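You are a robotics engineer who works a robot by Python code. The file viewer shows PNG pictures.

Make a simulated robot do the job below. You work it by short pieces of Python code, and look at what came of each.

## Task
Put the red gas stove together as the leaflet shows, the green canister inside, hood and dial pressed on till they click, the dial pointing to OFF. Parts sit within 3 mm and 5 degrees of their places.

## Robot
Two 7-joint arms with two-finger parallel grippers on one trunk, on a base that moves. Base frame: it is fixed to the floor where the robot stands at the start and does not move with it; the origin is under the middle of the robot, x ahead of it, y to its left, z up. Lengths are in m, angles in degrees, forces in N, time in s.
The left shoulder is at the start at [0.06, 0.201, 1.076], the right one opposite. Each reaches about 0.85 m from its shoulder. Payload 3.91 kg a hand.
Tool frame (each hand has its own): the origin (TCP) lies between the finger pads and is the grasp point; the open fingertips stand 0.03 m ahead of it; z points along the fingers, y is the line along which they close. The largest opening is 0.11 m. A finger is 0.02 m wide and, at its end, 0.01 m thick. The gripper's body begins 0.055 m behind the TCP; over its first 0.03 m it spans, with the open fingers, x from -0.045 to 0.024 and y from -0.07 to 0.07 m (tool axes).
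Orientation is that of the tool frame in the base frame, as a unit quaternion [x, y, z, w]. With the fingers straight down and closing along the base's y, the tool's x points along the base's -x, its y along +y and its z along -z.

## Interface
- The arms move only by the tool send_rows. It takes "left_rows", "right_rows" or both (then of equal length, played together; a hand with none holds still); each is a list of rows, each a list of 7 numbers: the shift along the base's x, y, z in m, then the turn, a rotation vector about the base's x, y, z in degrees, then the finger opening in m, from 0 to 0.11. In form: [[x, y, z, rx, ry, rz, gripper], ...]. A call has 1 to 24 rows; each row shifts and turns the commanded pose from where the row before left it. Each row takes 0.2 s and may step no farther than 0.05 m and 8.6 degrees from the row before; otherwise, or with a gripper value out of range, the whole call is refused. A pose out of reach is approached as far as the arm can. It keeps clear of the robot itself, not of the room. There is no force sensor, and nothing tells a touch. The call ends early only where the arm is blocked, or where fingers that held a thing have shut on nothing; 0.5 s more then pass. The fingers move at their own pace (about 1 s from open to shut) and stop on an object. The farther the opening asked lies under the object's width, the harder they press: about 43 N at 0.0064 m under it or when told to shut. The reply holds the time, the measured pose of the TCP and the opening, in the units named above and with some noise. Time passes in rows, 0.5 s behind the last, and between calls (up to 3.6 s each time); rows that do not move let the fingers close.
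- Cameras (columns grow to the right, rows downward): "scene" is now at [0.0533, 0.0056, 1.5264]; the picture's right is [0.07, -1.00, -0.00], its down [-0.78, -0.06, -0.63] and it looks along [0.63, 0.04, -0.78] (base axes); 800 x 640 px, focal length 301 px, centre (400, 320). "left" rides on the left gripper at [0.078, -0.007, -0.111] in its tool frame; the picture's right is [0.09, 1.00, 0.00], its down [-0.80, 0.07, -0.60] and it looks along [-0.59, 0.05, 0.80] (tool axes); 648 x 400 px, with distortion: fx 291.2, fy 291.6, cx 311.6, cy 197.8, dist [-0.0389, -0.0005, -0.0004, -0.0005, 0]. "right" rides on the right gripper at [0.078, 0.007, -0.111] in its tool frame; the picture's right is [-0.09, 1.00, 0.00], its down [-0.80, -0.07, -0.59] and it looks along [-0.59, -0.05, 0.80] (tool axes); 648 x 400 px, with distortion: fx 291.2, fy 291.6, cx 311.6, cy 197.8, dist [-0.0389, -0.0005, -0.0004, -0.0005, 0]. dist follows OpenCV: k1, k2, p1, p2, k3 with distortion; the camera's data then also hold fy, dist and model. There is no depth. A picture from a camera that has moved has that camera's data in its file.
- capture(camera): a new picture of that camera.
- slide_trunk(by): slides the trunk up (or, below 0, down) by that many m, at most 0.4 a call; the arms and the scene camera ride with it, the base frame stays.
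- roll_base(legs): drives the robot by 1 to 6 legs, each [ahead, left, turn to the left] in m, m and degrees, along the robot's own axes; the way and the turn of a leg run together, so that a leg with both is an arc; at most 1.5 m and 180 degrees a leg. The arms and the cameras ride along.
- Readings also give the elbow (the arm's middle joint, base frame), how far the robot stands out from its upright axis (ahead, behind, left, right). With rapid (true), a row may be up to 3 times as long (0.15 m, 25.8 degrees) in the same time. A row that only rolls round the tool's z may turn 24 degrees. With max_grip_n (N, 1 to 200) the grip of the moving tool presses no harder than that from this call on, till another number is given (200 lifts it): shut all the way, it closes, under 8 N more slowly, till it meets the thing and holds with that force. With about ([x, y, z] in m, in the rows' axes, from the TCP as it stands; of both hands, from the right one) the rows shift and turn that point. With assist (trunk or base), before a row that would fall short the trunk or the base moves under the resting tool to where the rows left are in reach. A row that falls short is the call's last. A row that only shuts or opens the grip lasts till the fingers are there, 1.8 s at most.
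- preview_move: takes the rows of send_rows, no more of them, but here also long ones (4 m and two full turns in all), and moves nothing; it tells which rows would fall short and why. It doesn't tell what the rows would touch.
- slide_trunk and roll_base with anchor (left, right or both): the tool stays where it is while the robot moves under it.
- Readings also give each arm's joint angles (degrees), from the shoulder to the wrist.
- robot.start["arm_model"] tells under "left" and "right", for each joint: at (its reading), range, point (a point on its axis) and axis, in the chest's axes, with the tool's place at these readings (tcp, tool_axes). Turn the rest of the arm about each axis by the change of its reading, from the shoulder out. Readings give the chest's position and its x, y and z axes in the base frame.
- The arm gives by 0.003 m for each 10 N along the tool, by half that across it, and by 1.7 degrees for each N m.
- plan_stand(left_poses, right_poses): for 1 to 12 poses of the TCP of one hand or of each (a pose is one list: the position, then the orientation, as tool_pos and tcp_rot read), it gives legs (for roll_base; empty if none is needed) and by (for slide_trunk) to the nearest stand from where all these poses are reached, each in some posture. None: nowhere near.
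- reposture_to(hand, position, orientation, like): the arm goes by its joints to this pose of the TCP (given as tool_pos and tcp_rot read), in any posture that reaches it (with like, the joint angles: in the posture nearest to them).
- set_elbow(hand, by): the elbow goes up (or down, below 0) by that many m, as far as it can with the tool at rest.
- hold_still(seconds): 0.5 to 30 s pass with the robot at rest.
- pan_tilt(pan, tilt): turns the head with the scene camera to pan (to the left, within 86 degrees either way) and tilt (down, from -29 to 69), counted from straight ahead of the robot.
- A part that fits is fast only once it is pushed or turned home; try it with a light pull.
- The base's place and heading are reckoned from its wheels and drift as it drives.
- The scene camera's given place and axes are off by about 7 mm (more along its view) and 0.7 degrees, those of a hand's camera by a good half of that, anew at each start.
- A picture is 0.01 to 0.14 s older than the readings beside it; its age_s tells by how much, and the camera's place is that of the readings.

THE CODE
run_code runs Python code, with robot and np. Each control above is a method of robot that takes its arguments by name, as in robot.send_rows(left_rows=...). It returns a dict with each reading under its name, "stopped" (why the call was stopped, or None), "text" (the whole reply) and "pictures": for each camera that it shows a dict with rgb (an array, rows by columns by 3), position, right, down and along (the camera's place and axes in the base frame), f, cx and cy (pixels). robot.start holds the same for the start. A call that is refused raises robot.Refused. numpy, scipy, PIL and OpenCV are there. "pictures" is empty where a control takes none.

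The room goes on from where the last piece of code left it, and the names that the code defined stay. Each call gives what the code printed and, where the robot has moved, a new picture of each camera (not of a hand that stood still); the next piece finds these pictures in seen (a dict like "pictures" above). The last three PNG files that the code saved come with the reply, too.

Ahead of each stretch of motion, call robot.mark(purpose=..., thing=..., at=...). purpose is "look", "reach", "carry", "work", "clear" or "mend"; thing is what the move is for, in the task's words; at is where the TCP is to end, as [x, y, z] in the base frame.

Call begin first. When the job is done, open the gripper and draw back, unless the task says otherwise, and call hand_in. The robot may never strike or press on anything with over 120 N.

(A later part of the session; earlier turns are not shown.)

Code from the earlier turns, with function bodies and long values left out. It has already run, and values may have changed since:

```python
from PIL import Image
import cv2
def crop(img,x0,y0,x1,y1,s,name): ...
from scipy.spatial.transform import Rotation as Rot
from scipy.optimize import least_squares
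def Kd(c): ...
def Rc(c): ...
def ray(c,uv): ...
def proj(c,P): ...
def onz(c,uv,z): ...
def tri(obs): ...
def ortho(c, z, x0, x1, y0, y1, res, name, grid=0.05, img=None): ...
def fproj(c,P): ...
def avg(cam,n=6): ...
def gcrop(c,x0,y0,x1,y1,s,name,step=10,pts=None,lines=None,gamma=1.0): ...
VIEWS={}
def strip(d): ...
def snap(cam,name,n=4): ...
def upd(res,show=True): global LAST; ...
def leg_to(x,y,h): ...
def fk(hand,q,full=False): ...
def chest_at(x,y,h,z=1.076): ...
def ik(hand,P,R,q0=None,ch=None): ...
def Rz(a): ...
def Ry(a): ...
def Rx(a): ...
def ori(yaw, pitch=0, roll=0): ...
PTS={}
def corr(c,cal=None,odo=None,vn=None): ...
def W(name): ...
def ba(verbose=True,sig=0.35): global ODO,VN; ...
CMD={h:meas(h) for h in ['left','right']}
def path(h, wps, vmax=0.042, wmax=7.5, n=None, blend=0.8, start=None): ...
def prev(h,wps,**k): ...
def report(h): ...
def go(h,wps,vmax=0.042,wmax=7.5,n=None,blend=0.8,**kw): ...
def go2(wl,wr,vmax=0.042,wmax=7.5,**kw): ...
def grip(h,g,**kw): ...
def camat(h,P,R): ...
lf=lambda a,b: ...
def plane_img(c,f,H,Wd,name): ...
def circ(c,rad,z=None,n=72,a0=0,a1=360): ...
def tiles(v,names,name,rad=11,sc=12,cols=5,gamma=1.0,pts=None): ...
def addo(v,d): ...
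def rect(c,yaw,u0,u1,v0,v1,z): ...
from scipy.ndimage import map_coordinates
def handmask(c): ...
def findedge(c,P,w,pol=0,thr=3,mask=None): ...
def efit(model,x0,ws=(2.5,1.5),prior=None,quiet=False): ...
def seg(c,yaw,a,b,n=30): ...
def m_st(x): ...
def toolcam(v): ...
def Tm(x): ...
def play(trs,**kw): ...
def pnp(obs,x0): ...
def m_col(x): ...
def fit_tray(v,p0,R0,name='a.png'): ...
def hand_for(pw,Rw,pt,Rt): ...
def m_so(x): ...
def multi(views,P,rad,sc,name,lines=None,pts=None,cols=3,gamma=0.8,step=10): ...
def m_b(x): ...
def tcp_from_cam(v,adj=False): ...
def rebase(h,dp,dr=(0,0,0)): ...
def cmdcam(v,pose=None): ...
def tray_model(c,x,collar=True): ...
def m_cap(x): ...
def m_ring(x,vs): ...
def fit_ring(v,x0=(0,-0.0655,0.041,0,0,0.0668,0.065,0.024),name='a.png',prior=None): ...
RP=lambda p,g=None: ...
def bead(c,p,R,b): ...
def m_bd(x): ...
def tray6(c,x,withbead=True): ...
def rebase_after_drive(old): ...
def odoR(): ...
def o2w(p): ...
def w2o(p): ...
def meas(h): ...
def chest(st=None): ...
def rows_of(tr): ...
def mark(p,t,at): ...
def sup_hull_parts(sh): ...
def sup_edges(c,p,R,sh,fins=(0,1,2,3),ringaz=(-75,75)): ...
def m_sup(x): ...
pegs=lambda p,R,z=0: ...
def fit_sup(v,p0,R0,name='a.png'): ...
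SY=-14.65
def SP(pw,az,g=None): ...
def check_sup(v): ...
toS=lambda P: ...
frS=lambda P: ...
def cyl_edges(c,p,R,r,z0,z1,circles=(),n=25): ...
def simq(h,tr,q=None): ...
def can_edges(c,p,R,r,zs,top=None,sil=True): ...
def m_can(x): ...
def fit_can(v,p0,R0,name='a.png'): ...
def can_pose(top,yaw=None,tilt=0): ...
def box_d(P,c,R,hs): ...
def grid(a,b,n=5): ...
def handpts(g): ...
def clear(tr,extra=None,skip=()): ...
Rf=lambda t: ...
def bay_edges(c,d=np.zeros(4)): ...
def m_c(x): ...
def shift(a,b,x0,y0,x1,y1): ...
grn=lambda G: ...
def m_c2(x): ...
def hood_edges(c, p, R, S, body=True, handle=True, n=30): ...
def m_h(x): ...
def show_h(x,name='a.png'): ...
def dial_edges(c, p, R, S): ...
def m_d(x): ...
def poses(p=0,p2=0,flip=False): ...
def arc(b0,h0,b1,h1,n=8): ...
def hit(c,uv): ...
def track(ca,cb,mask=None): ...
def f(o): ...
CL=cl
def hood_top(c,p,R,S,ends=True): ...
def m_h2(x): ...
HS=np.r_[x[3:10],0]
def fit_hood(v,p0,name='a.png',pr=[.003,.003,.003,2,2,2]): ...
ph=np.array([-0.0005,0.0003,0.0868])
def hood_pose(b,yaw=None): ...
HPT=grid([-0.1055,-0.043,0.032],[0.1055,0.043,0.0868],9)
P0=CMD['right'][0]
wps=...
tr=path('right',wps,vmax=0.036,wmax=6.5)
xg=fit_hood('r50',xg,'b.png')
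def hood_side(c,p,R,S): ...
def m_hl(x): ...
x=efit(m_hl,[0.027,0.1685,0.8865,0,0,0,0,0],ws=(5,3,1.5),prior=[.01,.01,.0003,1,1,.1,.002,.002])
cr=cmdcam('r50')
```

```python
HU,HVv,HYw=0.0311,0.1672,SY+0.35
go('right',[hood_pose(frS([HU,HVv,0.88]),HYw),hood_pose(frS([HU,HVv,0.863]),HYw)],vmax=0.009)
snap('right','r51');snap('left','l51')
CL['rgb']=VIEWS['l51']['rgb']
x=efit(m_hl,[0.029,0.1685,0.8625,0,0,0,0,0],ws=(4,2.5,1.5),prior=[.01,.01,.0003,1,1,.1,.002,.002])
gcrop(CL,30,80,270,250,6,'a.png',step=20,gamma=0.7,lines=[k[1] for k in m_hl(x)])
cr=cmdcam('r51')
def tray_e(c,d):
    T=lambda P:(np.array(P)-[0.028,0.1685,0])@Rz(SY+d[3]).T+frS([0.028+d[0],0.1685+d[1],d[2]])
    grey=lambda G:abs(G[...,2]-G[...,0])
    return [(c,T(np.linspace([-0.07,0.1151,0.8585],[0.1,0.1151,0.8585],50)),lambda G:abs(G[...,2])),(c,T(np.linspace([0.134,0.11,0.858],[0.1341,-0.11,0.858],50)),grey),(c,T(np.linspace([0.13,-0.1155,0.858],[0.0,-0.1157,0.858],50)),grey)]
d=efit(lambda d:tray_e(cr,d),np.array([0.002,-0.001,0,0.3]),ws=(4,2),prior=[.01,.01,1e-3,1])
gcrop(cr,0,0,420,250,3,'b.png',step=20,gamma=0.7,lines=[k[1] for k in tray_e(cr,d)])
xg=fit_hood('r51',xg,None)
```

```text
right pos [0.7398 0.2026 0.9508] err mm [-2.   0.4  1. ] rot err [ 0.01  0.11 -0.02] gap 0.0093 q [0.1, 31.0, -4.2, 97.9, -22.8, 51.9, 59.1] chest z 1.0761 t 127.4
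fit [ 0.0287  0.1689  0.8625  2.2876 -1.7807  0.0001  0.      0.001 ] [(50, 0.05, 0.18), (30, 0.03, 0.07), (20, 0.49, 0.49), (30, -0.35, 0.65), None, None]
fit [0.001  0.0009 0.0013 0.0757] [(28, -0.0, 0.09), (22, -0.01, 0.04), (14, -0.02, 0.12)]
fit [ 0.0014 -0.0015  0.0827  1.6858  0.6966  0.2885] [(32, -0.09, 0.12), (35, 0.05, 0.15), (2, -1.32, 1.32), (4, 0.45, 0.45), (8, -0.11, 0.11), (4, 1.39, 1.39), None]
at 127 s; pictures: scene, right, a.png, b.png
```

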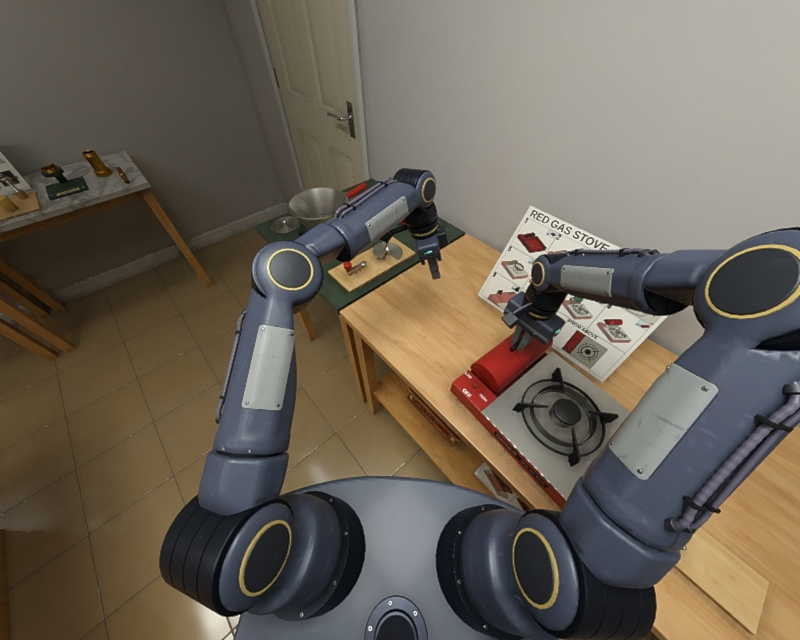

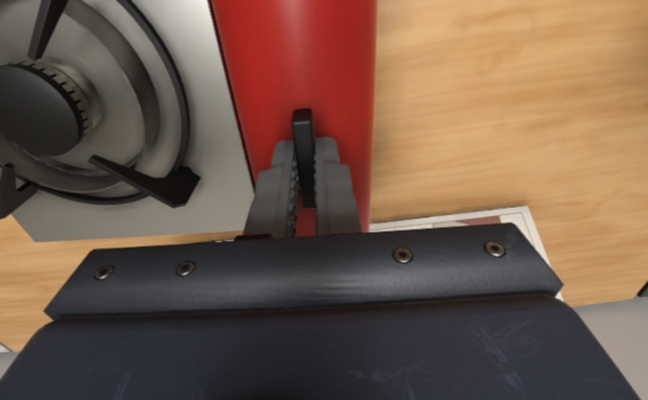

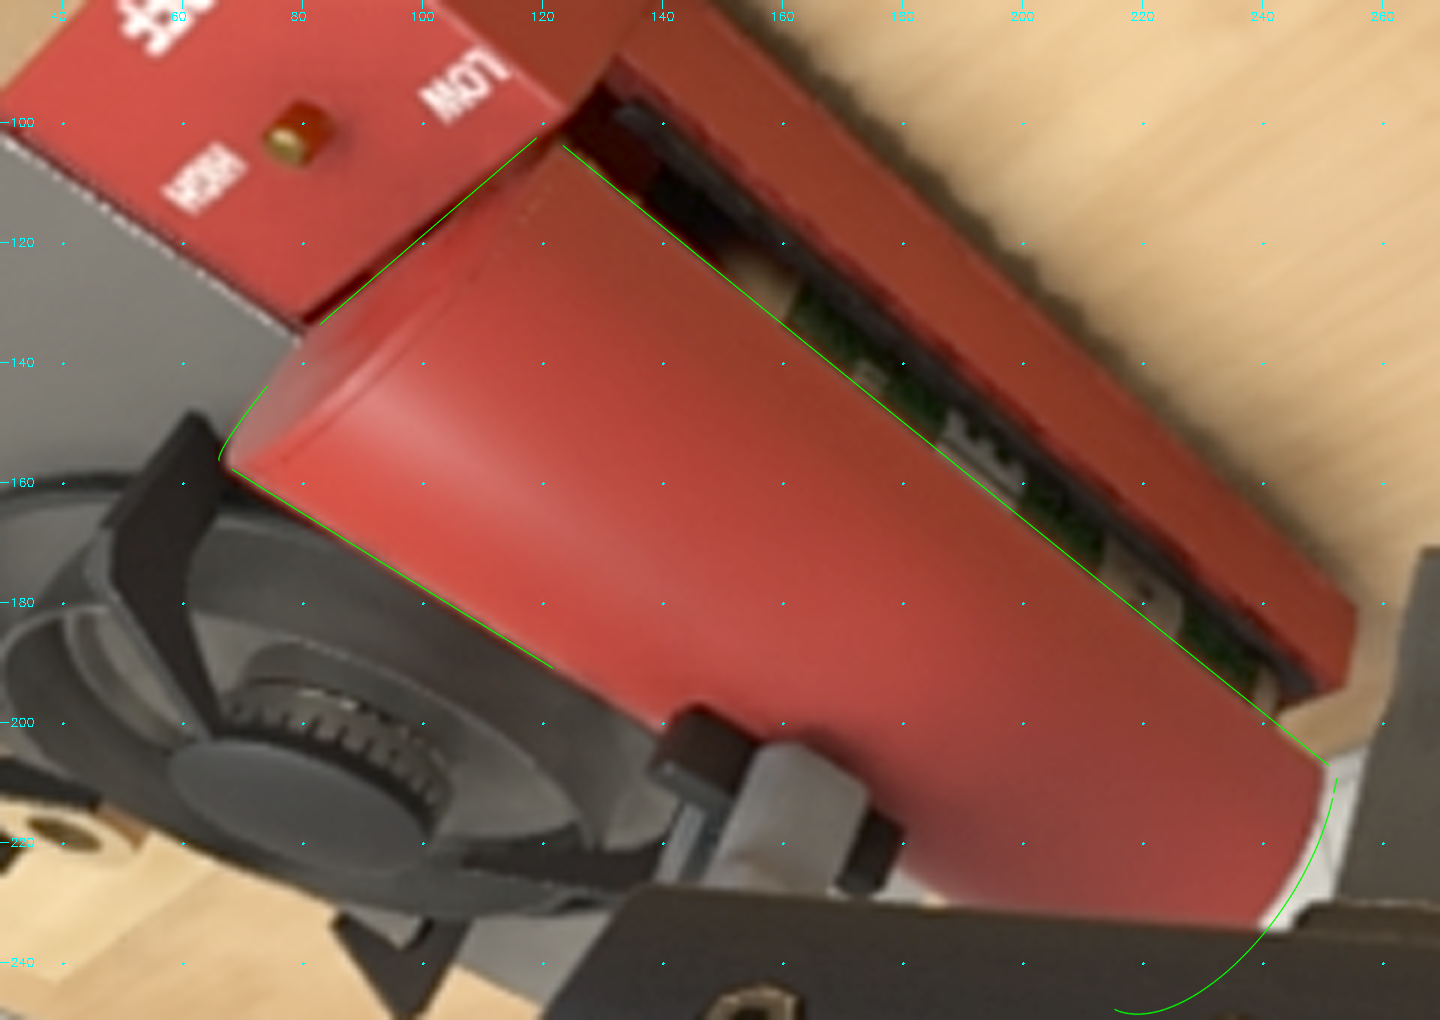

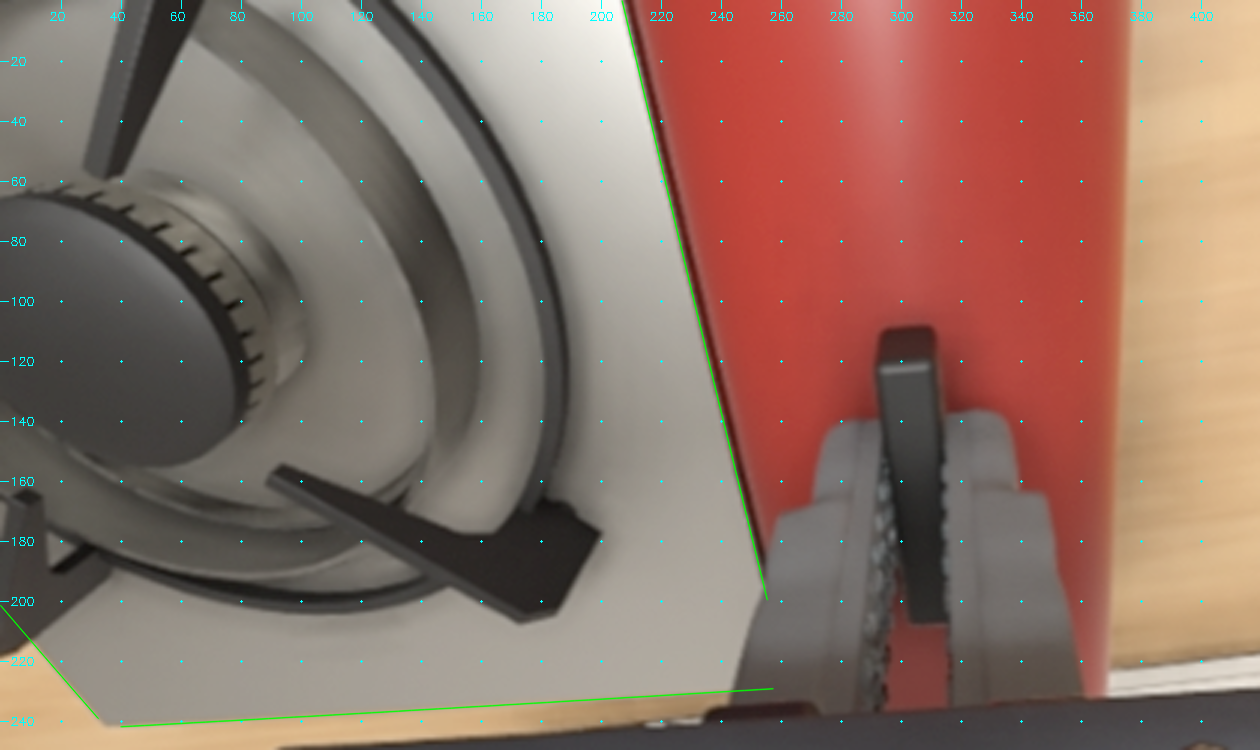

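```python
print(shift('r50','r51',285,100,320,135),shift('l46','l51',35,40,120,95))
xg=fit_hood('r50',[-0.0005,0,0.087,0,0,0],None,pr=[.003,.003,.003,.2,.2,2])
ph=xg[:3].copy();Rht=Rot.from_rotvec(np.radians(xg[3:])).as_matrix()@np.diag([1.,-1,-1])@Rz(180)
def m_joint(x,vr):
    p=frS(x[:3]);R=Rz(SY+x[3])@Ry(x[4])@Rx(x[5])
    S=HS.copy();S[3]-=0.0003
    o=hood_side(CL,p,R,S)[:4];o[3]=o[3]+(POL,)
    c=cmdcam(vr,hand_for(p,R,ph,Rht))
    return o+tray_e(c,np.zeros(4))
for POL in(1,-1):
    x=efit(lambda x:m_joint(x,'r51'),[0.029,0.1675,0.862,0,0,0],ws=(2.5,1.5),prior=[.01,.01,.003,1,.5,.3])
    gcrop(CL,50,80,170,180,9,'a.png' if POL>0 else 'b.png',step=20,gamma=0.7,lines=[k[1] for k in m_joint(x,'r51')[:4]])
```

```text
(array([0.  , 0.01]), 0.998) (array([-0.27,  0.06]), 0.997)
fit [-0.0007 -0.0002  0.0872  0.1699  0.224   0.1599] [(33, -0.02, 0.05), (37, 0.02, 0.1), (2, -0.62, 0.62), (4, 0.64, 0.64), (8, 0.01, 0.04), (4, -0.0, 0.05), None]
fit [ 0.0274  0.1659  0.8605  0.691  -0.0796 -0.4098] [(51, -0.29, 0.29), (30, 0.48, 0.48), (20, 1.88, 1.88), (30, -0.48, 0.48), (28, -0.22, 0.28), (21, 0.11, 0.35), (13, -0.07, 0.08)]
fit [ 0.0294  0.1658  0.8605  0.3189  0.1863 -0.3731] [(51, -0.38, 0.38), (30, 0.29, 0.29), (20, -0.16, 0.17), (30, -0.05, 0.16), (28, -0.09, 0.1), (22, 0.12, 0.19), (14, -0.09, 0.09)]
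at 127 s; pictures: a.png, b.png
```

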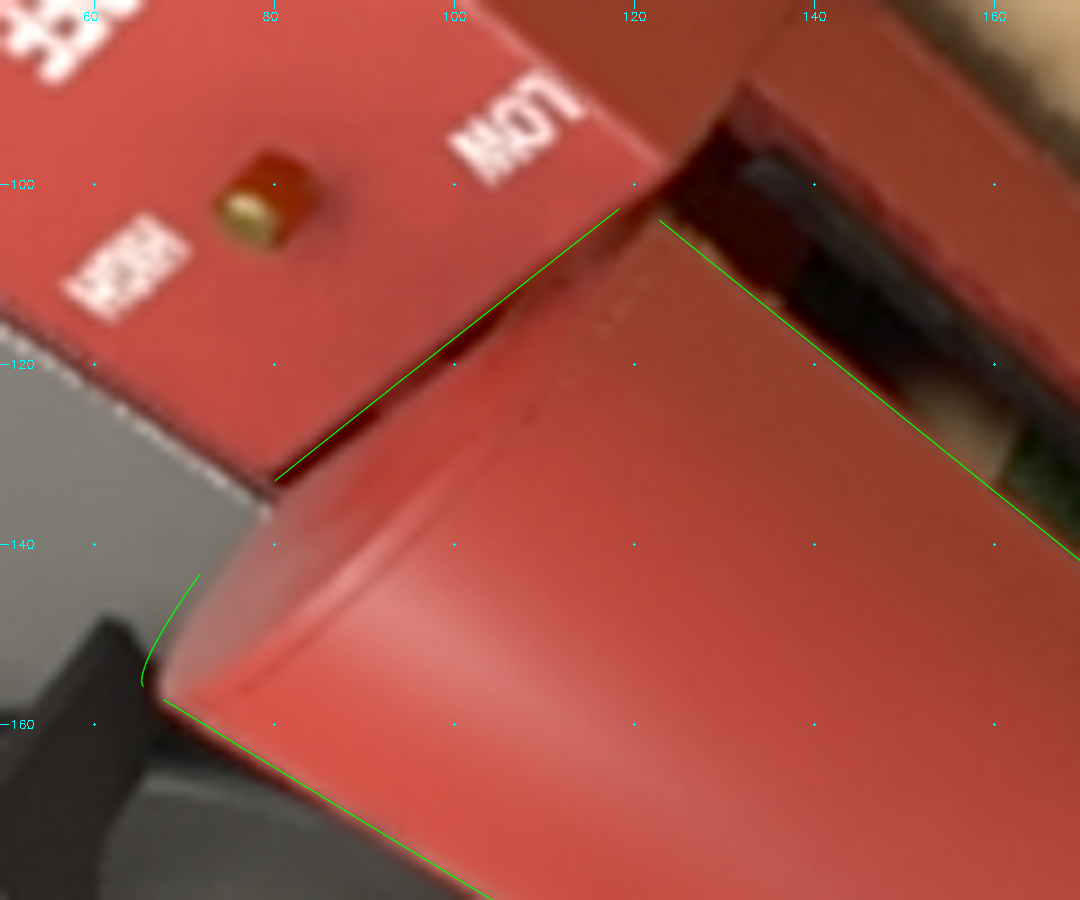

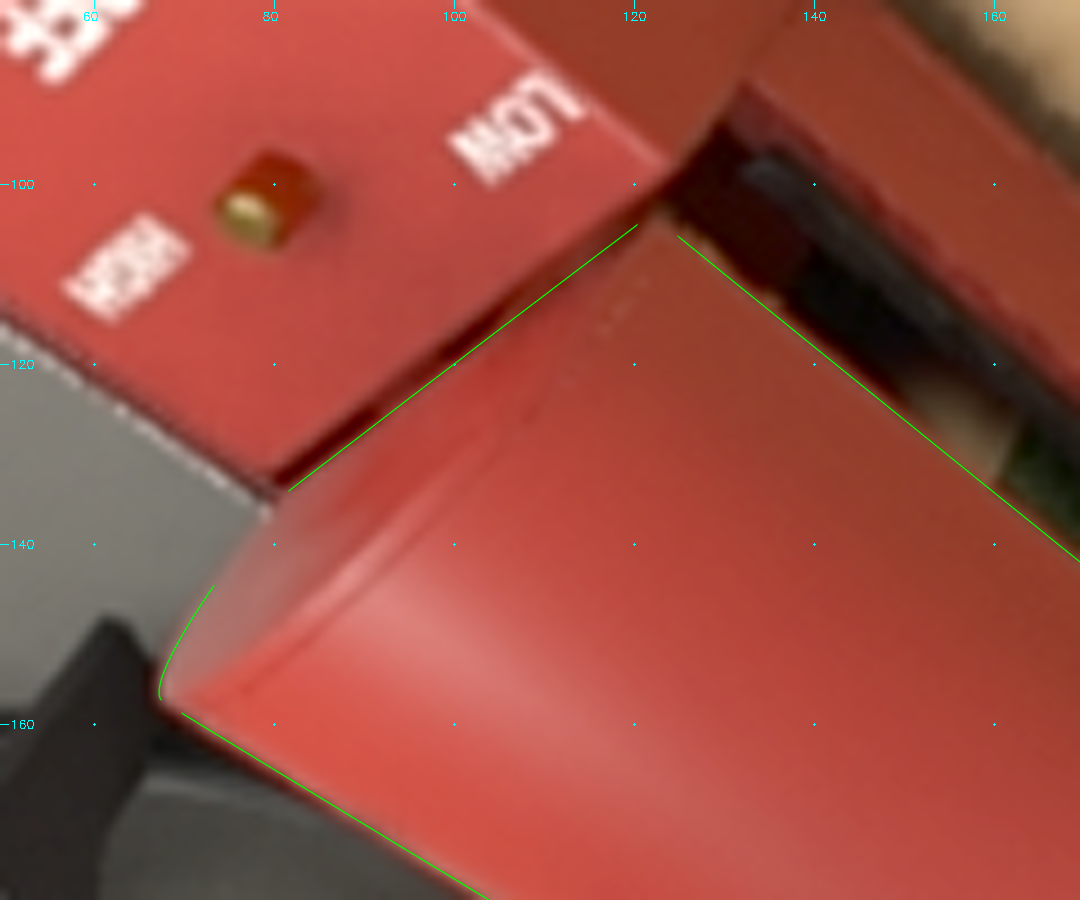

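```python
POL=-1
def nudge(du=0,dv=0,dz=0,dyaw=0,base=None):
    P,R=(base or CMD['right'])[:2];return P+Rz(SY)@np.array([du,dv,dz])/1000,Rz(dyaw)@R,None
go('right',[nudge(-0.3,2.5,-3,-0.15),nudge(-0.3,2.5,-17,-0.15)],vmax=0.007)
snap('right','r52');snap('left','l52');snap('scene','s52')
CL['rgb']=VIEWS['l52']['rgb']
print(shift('r50','r52',285,100,320,135),shift('l46','l52',35,40,120,95))
x=efit(lambda x:[k for i,k in enumerate(m_joint(x,'r52')) if i!=3],[0.029,0.1683,0.8435,0,0,0],ws=(2,1.2),prior=[.01,.01,.003,1,.5,.3])
gcrop(CL,50,70,270,240,6,'a.png',step=20,gamma=0.6)
gcrop(cmdcam('r52'),160,0,420,250,4,'b.png',step=20,gamma=0.6)
```

```text
right pos [0.74   0.2057 0.9329] err mm [-2.1  1.   0.1] rot err [0.01 0.11 0.13] gap 0.0093 q [0.3, 33.2, -4.6, 97.9, -23.1, 49.6, 59.5] chest z 1.0761 t 129.0
(array([0.01, 0.05]), 0.998) (array([-0.2 ,  0.03]), 0.997)
fit [ 0.03    0.1686  0.8432  0.2586  0.3521 -0.5069] [(51, -0.29, 0.29), (30, 0.27, 0.27), (20, -0.03, 0.09), (30, -0.05, 0.14), (11, 0.07, 0.08), (9, -0.1, 0.1)]
at 129 s; pictures: scene, right, a.png, b.png
```

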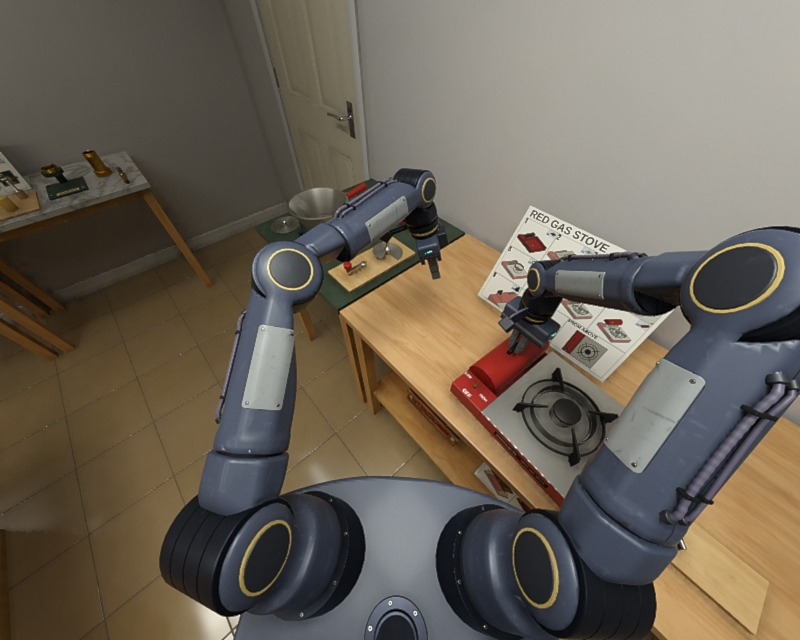

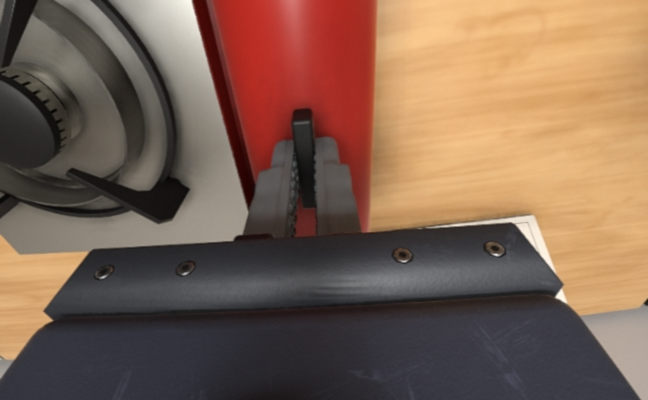

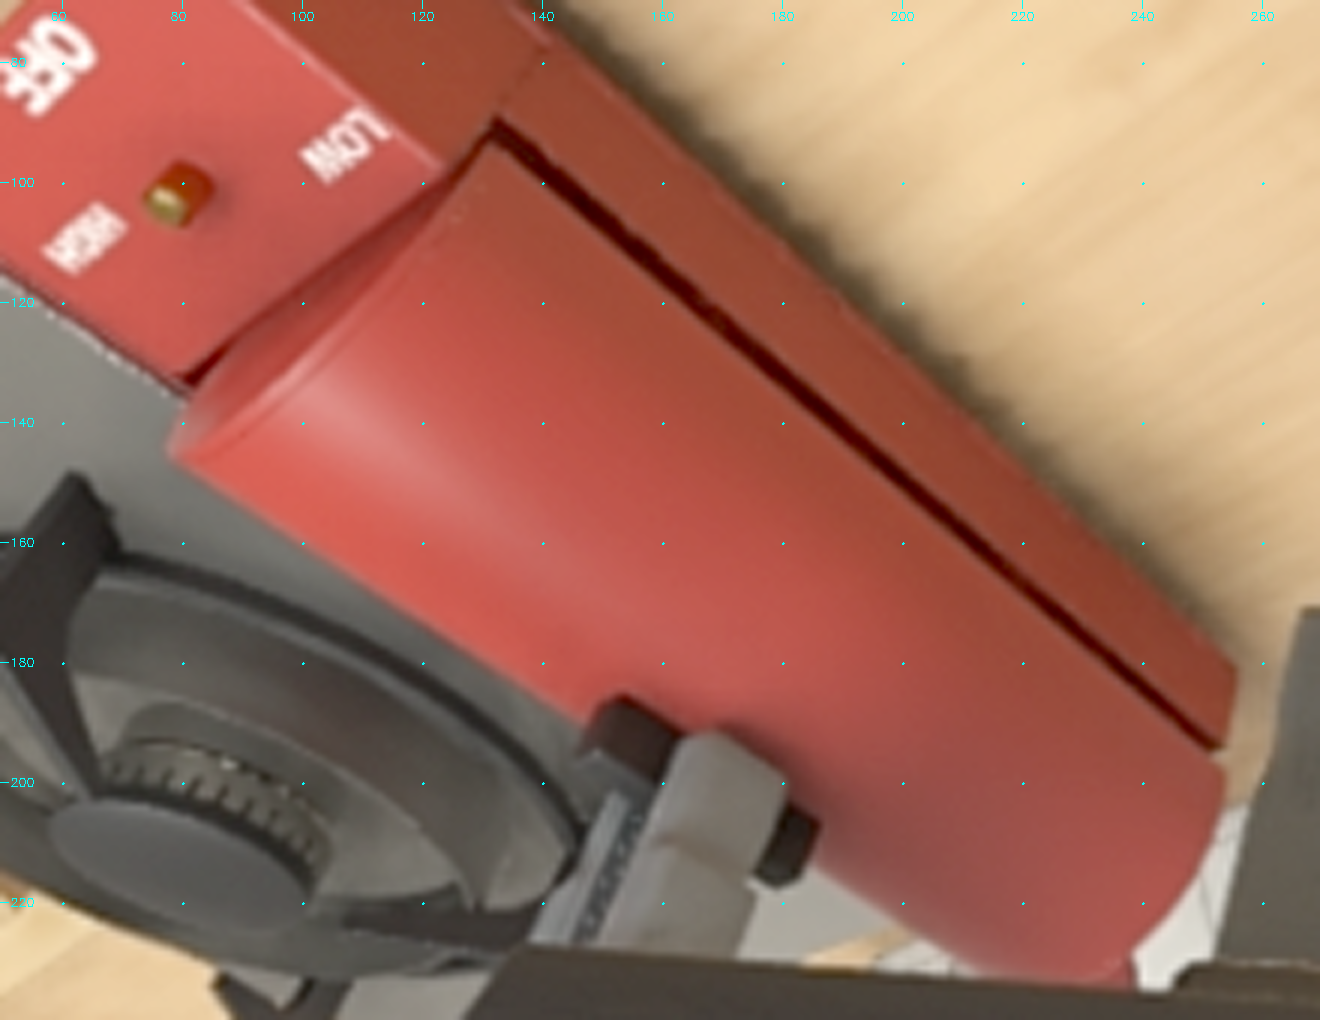

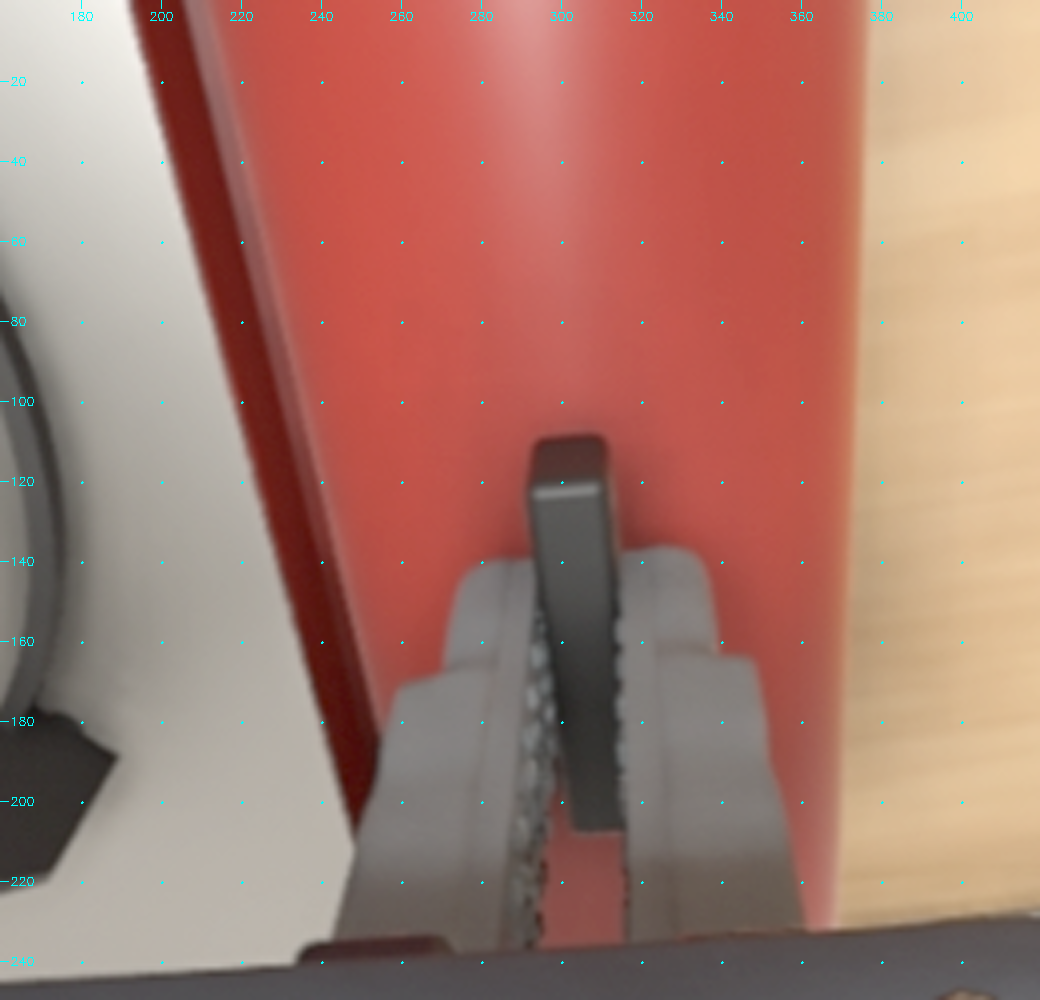

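```python
Z52=CMD['right'][0][2]
go('right',[nudge(-0.9,0,-2.5,-0.1),nudge(-0.9,0,-9,-0.1)],vmax=0.004)
def hood_state(n,z0):
    snap('right','r%d'%n);snap('left','l%d'%n)
    CL['rgb']=VIEWS['l%d'%n]['rgb']
    print('handle',shift('r50','r%d'%n,285,100,320,135),'stove',shift('l46','l%d'%n,35,40,120,95))
    c=cmdcam('r%d'%n)
    ca=cmdcam('r52',P52);m=np.zeros((400,648),np.uint8);m[:,:190]=255
    cb=track_tr(ca,c,m);print('hand moved since r52 (u,v,z mm)',np.round(Rz(SY).T@cb*1000,1),'cmd',np.round(Rz(SY).T@(CMD['right'][0]-P52[0])*1000,1))
    gcrop(CL,110,70,270,215,8,'a.png',step=20,gamma=0.6)
def track_tr(ca,cb,mask):
    g=lambda c:cv2.cvtColor(c['rgb'].astype(np.uint8),cv2.COLOR_RGB2GRAY)
    m=cv2.erode(((handmask(ca)==0)*255).astype(np.uint8),np.ones((31,31),np.uint8))&mask
    A=g(ca);B=g(cb)
    p=cv2.goodFeaturesToTrack(A,60,0.02,8,mask=m);q,st,er=cv2.calcOpticalFlowPyrLK(A,B,p,None,winSize=(15,15),maxLevel=2)
    p=p[st[:,0]==1,0];q=q[st[:,0]==1,0];P=np.array([onz(ca,u,0.88) for u in p])
    so=least_squares(lambda x:(fproj(ca,P-x)-q).ravel(),np.zeros(3),loss='soft_l1',f_scale=0.3,x_scale=0.001);return so.x
P52=nudge(0.9,0,9,0.1)[:2]
hood_state(53,0.8364)
print(shift('l52','l53',140,178,165,200))
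```

```text
right pos [0.7403 0.2075 0.929 ] err mm [-1.   2.6  5.2] rot err [-0.24 -0.09  0.35] gap 0.0093 q [0.2, 34.0, -4.9, 97.9, -23.4, 49.2, 59.9] chest z 1.0762 t 130.1
handle (array([0.05, 0.08]), 0.997) stove (array([0.21, 0.38]), 0.997)
hand moved since r52 (u,v,z mm) [-1.1  0.5 -3.5] cmd [-0.9 -0.  -9. ]
(array([ 1.07, -3.14]), 0.988)
at 130 s; pictures: scene, right, a.png
```

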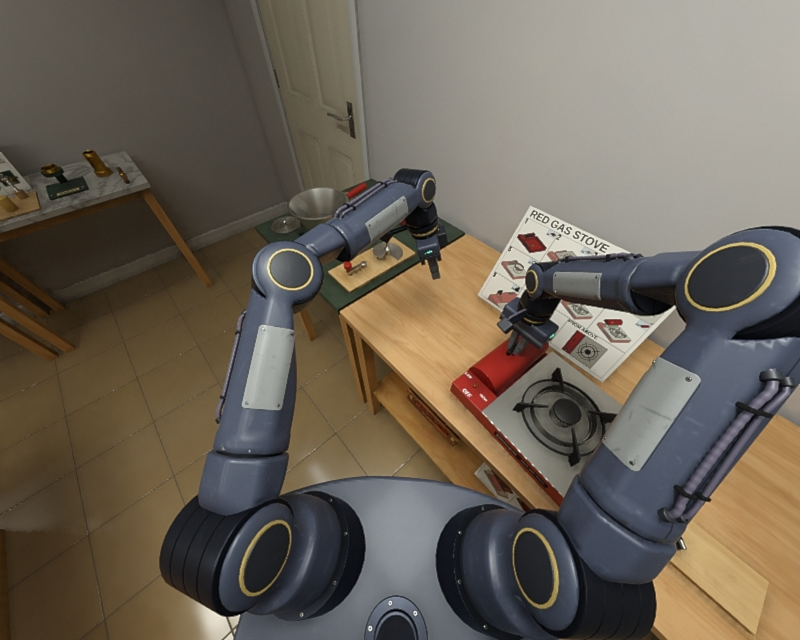

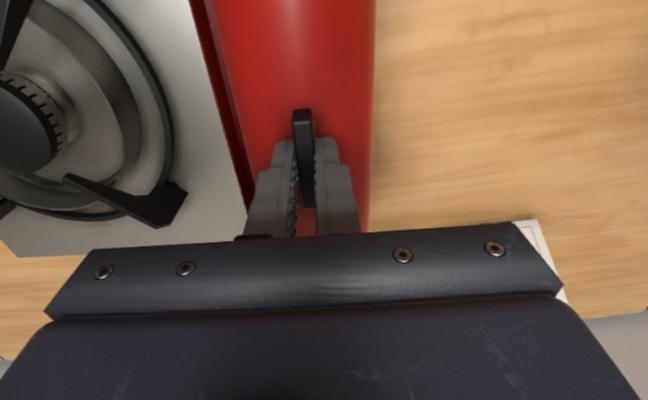

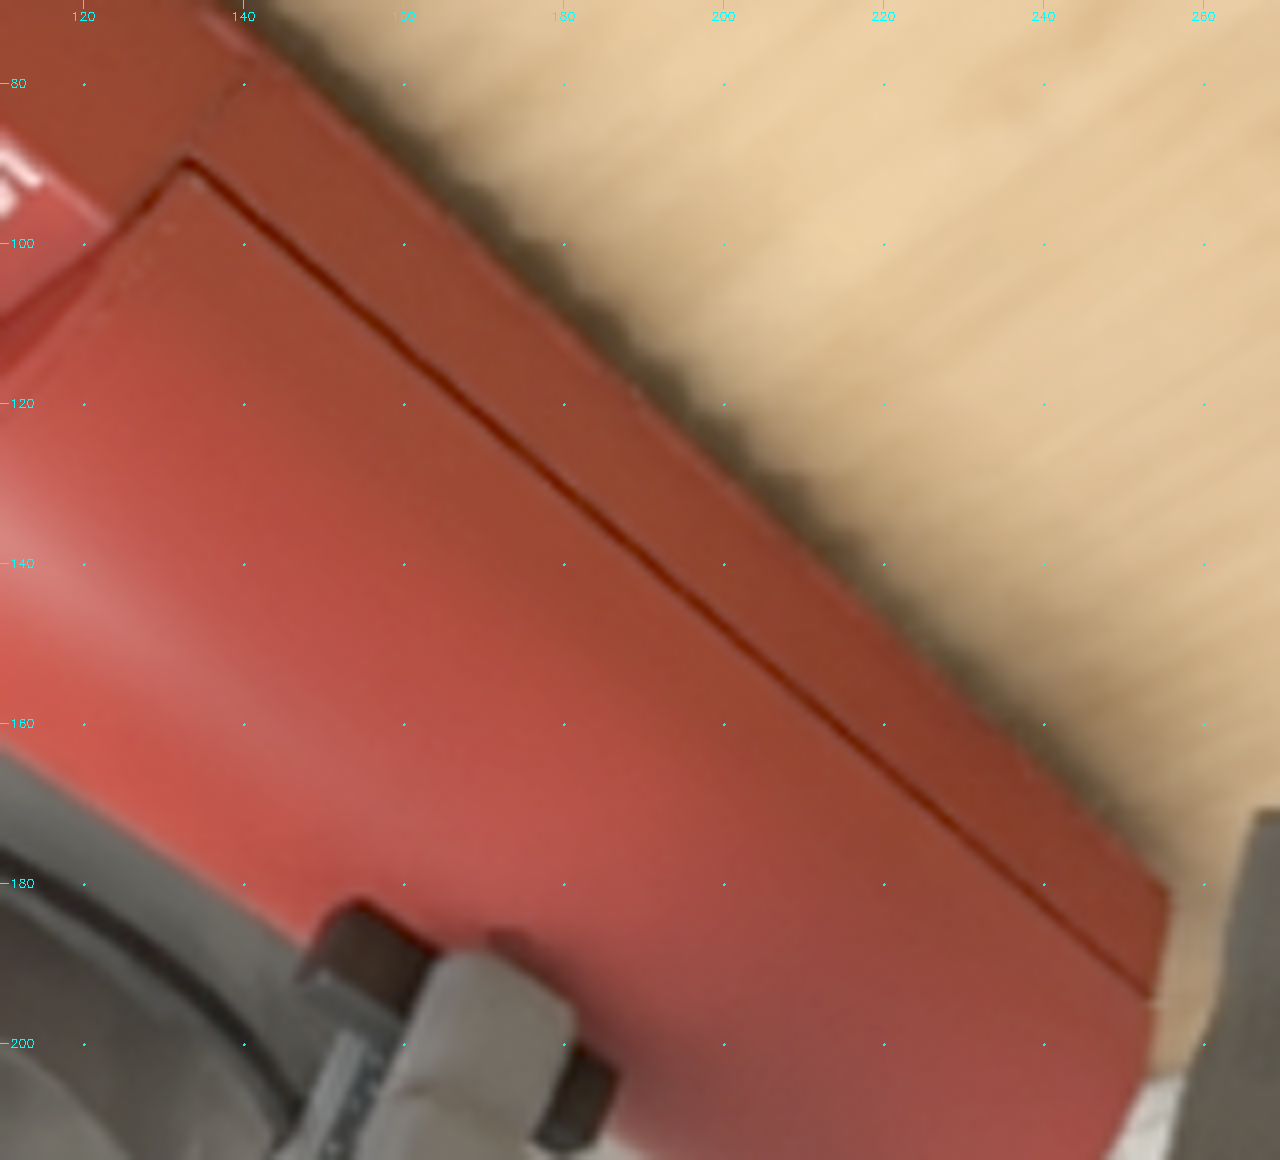

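```python
def seam(v,show=False):
    c=dict(CL);img=VIEWS[v]['rgb'].astype(float);sh=shift('l46',v,35,40,120,95)[0];out=[]
    zs=np.arange(-0.008,0.0161,0.00025);prof=[]
    for u0 in(-0.065,-0.02,0.03,0.085):
        P=np.array([[frS([u,0.2113,0.8364+z]) for z in zs] for u in np.linspace(u0,u0+0.04,40)])
        q=(fproj(c,P.reshape(-1,3))+sh).reshape(40,-1,2)
        I=map_coordinates(img@[0.3,0.59,0.11],[q[...,1],q[...,0]],order=3).mean(0);prof.append(I)
    return zs*1000,np.array(prof)
im=np.full((600,1000,3),255,np.uint8)
def plot_seam(vs,name='b.png'):
    im=np.full((800,1000,3),255,np.uint8)
    for v,col in zip(vs,((255,0,0),(0,160,0),(0,0,255),(0,0,0),(200,0,200))):
        z,Pr=seam(v)
        for i,I in enumerate(Pr):
            I=I/np.median(I[:12]);cv2.polylines(im,[np.c_[(z+8)*40,200*i+190-I*130].astype(np.int32)],False,col,1,cv2.LINE_AA)
        print(v,[round(float(np.sum(1-I/np.interp(z,[-7,14],[np.median(I[:8]),np.median(I[-16:])]))*0.25),2) for I in Pr],[round(float(z[I.argmin()]),2) for I in Pr],[round(float(I.min()/np.median(I[:12])),2) for I in Pr])
    for k in range(-8,17,2):cv2.line(im,((k+8)*40,0),((k+8)*40,800),(200,200,200),1);cv2.putText(im,str(k),((k+8)*40,12),0,0.4,(0,0,0),1)
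    Image.fromarray(im).save(name)
plot_seam(['l51','l52','l53'])
x=efit(lambda x:[k for i,k in enumerate(m_joint(x,'r53')) if i not in(0,3)],[0.029,0.169,0.8397,0,0,0],ws=(2,1.2),prior=[.01,.01,.003,1,.5,.3])
x=efit(lambda x:[k for i,k in enumerate(m_joint(x,'r53')) if i>3],[0.029,0.169,0.8397,0,0,0],ws=(2,1.2),prior=[.01,.01,.0001,1,.1,.1])
```

```text
l51 [1.11, 2.23, 3.28, 4.09] [14.25, 13.25, 10.75, 10.0] [0.1, 0.17, 0.2, 0.33]
l52 [5.09, 4.89, 4.46, 4.23] [3.75, 3.0, 2.75, 2.5] [0.16, 0.15, 0.19, 0.19]
l53 [1.41, 1.32, 0.97, 0.65] [0.5, 0.5, 0.25, 0.0] [0.45, 0.51, 0.6, 0.71]
fit [ 0.0295  0.169   0.8404  0.1685 -0.1224 -0.3356] [(30, 0.01, 0.05), (20, 0.02, 0.08), (30, -0.01, 0.09), (11, 0.01, 0.02), (8, 0.02, 0.04)]
fit [ 0.0299  0.1688  0.8397  0.1274 -0.0155 -0.4664] [(30, -0.0, 0.08), (11, 0.01, 0.03), (8, 0.04, 0.06)]
at 130 s; pictures: b.png
```

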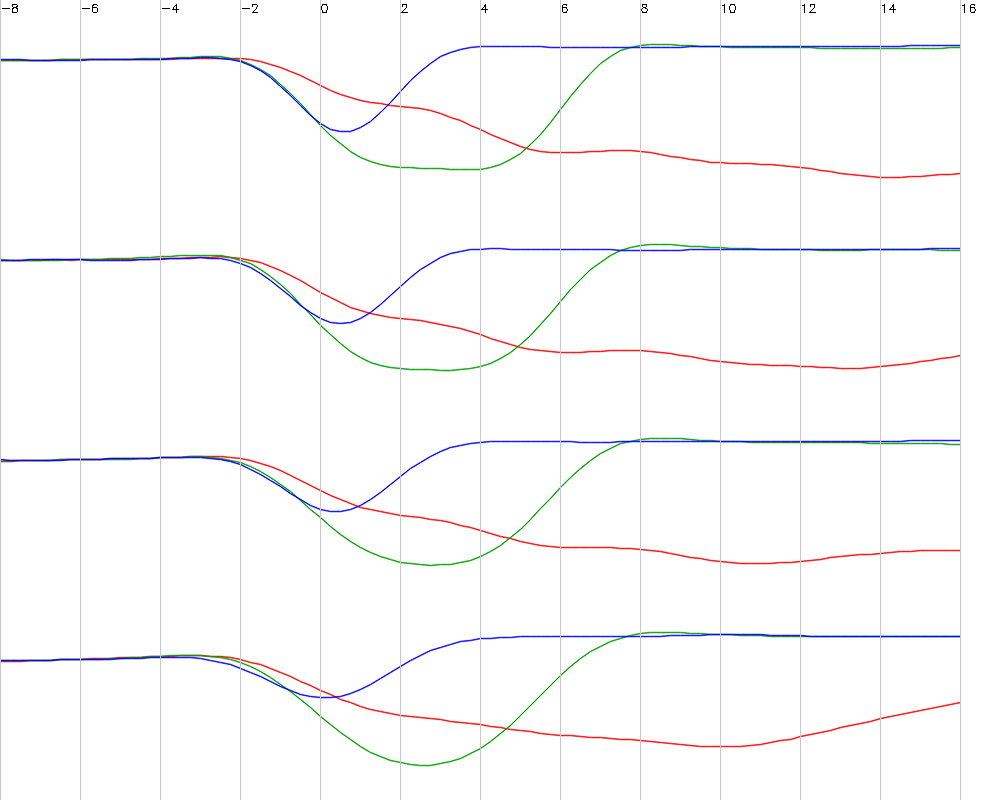

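```python
mark('work','hood',nudge(0,0,-5)[0])
go('right',[nudge(-0.2,-0.2,-5.5)],vmax=0.003)
hood_state(54,0.8364)
print(shift('l53','l54',140,176,165,198))
plot_seam(['l52','l53','l54'])
```

```text
right pos [0.7404 0.2084 0.9277] err mm [-0.6  3.6  9.4] rot err [-0.35 -0.08  0.35] gap 0.0093 q [0.0, 34.4, -5.0, 97.5, -23.4, 49.3, 60.0] chest z 1.0763 t 130.8
handle (array([0.06, 0.18]), 0.992) stove (array([0.39, 0.68]), 0.996)
hand moved since r52 (u,v,z mm) [-1.2  2.2 -3.7] cmd [ -1.1  -0.2 -14.5]
(array([ 1.2 , -0.92]), 0.993)
l52 [5.09, 4.89, 4.46, 4.23] [3.75, 3.0, 2.75, 2.5] [0.16, 0.15, 0.19, 0.19]
l53 [1.41, 1.32, 0.97, 0.65] [0.5, 0.5, 0.25, 0.0] [0.45, 0.51, 0.6, 0.71]
l54 [-0.13, -0.01, -0.36, -0.61] [-3.25, -6.0, -8.0, -8.0] [1.0, 1.0, 1.0, 1.0]
at 131 s; pictures: scene, a.png, b.png
```

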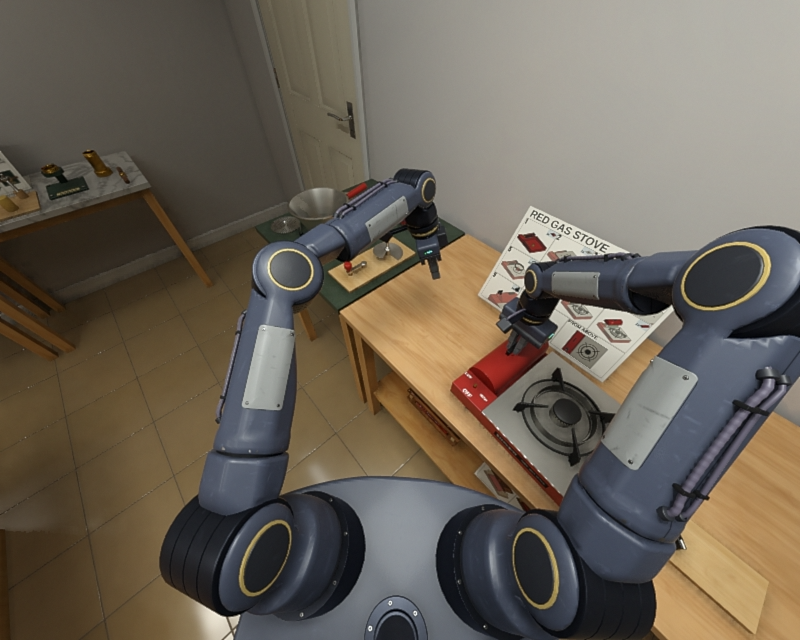

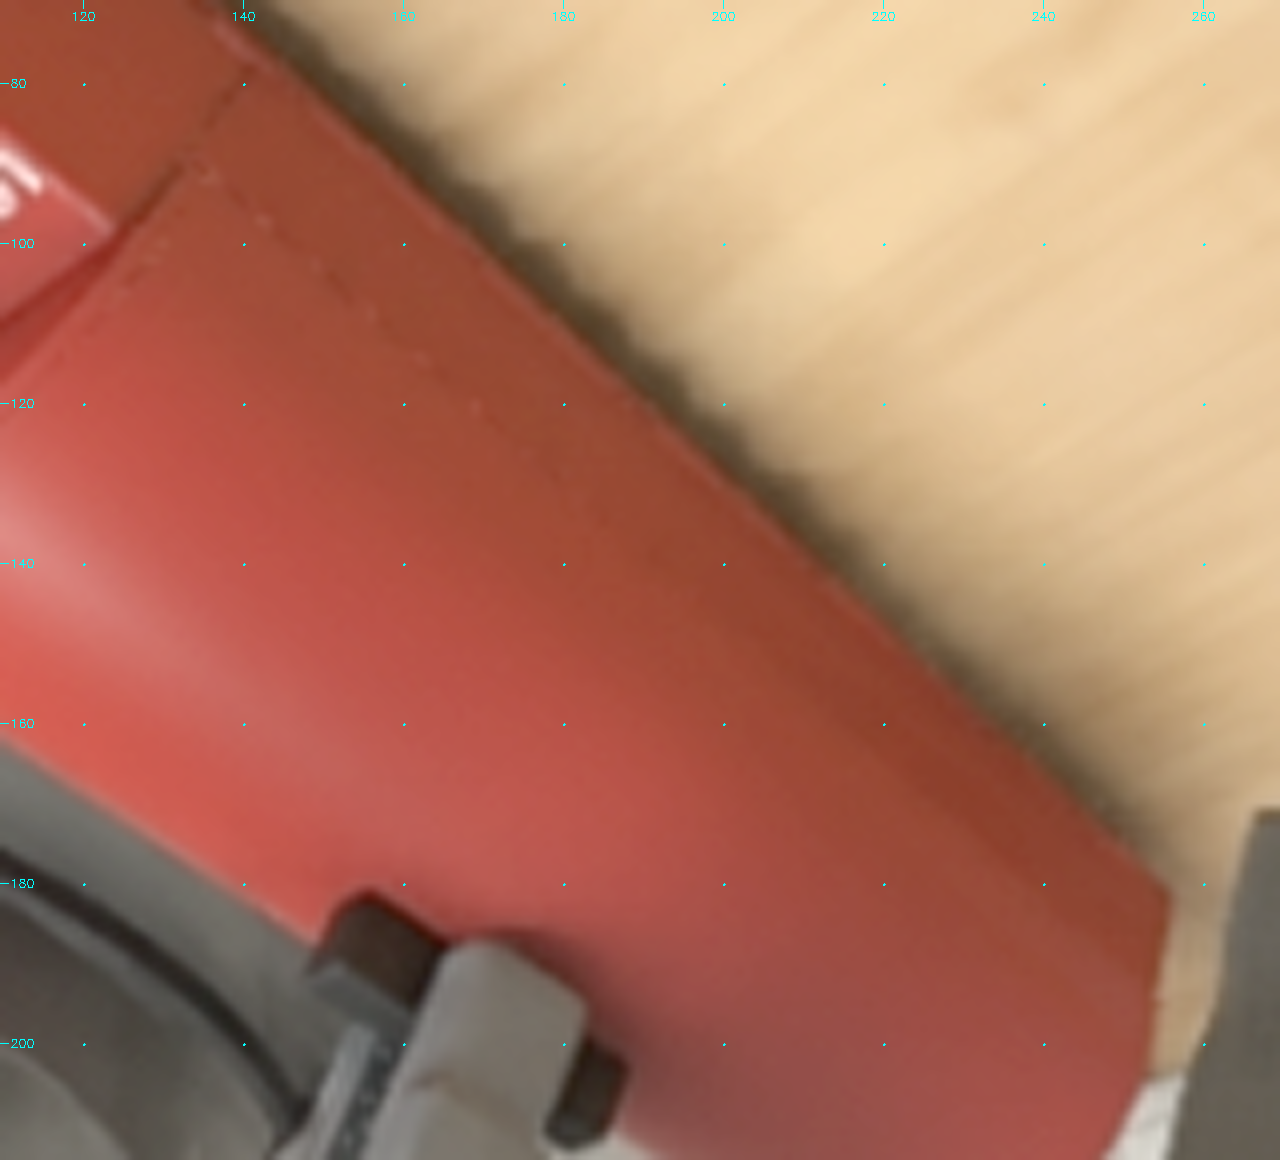

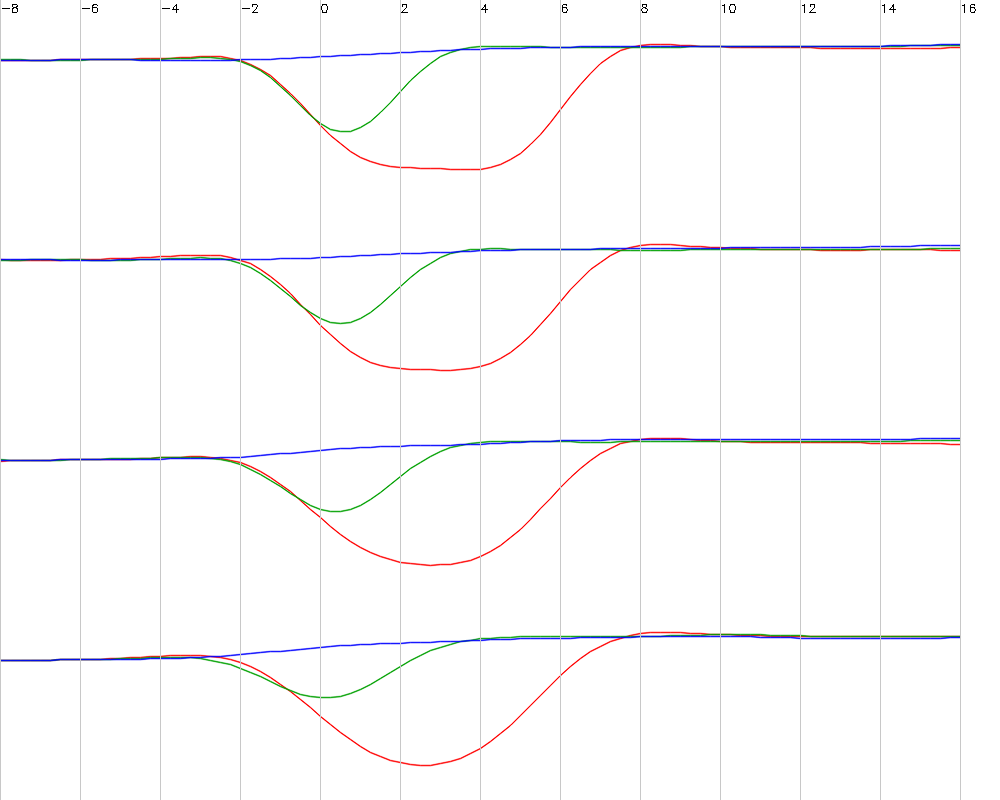

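```python
for v in('r50','r51','r52','r53','r54'):
    p,R=tcp_from_cam(v,True);print(v,np.round(toS(p+R@ph)*1000,1),np.round(Rz(SY).T@np.degrees(Rot.from_matrix(R@ori(SY).T).as_rotvec()),2))
g=lambda v:cv2.cvtColor(VIEWS[v]['rgb'].astype(np.uint8),cv2.COLOR_RGB2GRAY)
c52=cmdcam('r52',P52);P51=nudge(0.3,-2.5,17,0.15,base=P52)[:2];c51=cmdcam('r51',P51)
m=cv2.erode(((handmask(c52)==0)*255).astype(np.uint8),np.ones((21,21),np.uint8));m[:,192:385]=0
ml=m.copy();ml[:,300:]=0
p=cv2.goodFeaturesToTrack(g('r52'),40,0.03,8,mask=ml)
lk=lambda a,b,p,w=13,L=3:cv2.calcOpticalFlowPyrLK(g(a),g(b),p,None,winSize=(w,w),maxLevel=L)[0][:,0]
q51=lk('r52','r51',p);F=[]
for a,b in zip(p[:,0],q51):
    P,e=tri([(c52,a),(c51,b)])
    if 0.85<P[2]<0.91 and np.abs(fproj(c51,P)[0]-b).max()<0.5:F.append((a,onz(c52,a,P[2])))
print([(a.round(),round(P[2],3)) for a,P in F])
def hp(v):
    A=VIEWS[v]['rgb'].astype(np.float32)@np.float32([.3,.59,.11]);return cv2.GaussianBlur(A,(0,0),1)/cv2.GaussianBlur(A,(0,0),6)
def ecc(a,b,u,w):
    x0,y0=int(u[0])-w,int(u[1])-w;M=np.array([[1,0,x0],[0,1,y0]],np.float32)
    T=hp(a)[y0:y0+2*w+1,x0:x0+2*w+1];B=hp(b);r=cv2.matchTemplate(B[max(y0-8,0):y0+2*w+9,x0-8:x0+2*w+9],T,cv2.TM_CCOEFF_NORMED);j=cv2.minMaxLoc(r)[3];M[0,2]=x0-8+j[0];M[1,2]=max(y0-8,0)+j[1]
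    cc,M=cv2.findTransformECC(T,B,M,cv2.MOTION_TRANSLATION,(3,100,1e-5),None,1);return M[:,2]+w
TP=[np.array([u,v_],float) for u in(430,500,570,610) for v_ in(35,100,170)]
for v in('r53','r54'):
    pa=np.float32([a for a,P in F])[:,None];q=np.r_[lk('r52',v,pa,11,2),[ecc('r52',v,u,24) for u in TP]];P=np.array([P for a,P in F]+[onz(c52,u,0.797) for u in TP])
    b52=P52[0]+P52[1]@ph
    def cam(x):
        R=Rot.from_rotvec(Rz(SY)@np.radians(x[3:])).as_matrix()@P52[1];return camat('right',b52+Rz(SY)@x[:3]/1000-R@ph,R)
    so=least_squares(lambda x:(fproj(cam(x),P)-q).ravel(),np.zeros(6),loss='soft_l1',f_scale=0.15);print(v,'hood bottom centre moved',so.x.round(2),np.median(abs(so.fun)))
```

```text
r50 [ 24.6 167.7 887.7] [ 0.19  0.05 -0.11]
r51 [ 28.4 167.2 862.6] [0.09 0.12 0.31]
r52 [ 29.4 169.4 846.8] [0.12 0.05 0.44]
r53 [ 28.8 171.3 841.8] [-0.16 -0.06  0.38]
r54 [ 28.7 171.1 841.1] [-0.43  0.02  0.44]
[(array([181., 183.], dtype=float32), np.float64(0.855)), (array([ 66., 109.], dtype=float32), np.float64(0.877))]
r53 hood bottom centre moved [-0.98  0.18 -4.22 -0.39  0.05 -0.02] 0.11863789746902853
r54 hood bottom centre moved [-1.16  1.43 -5.21 -0.64  0.02 -0.06] 0.09535393468930664
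at 131 s; pictures: none, as the robot has not moved
```

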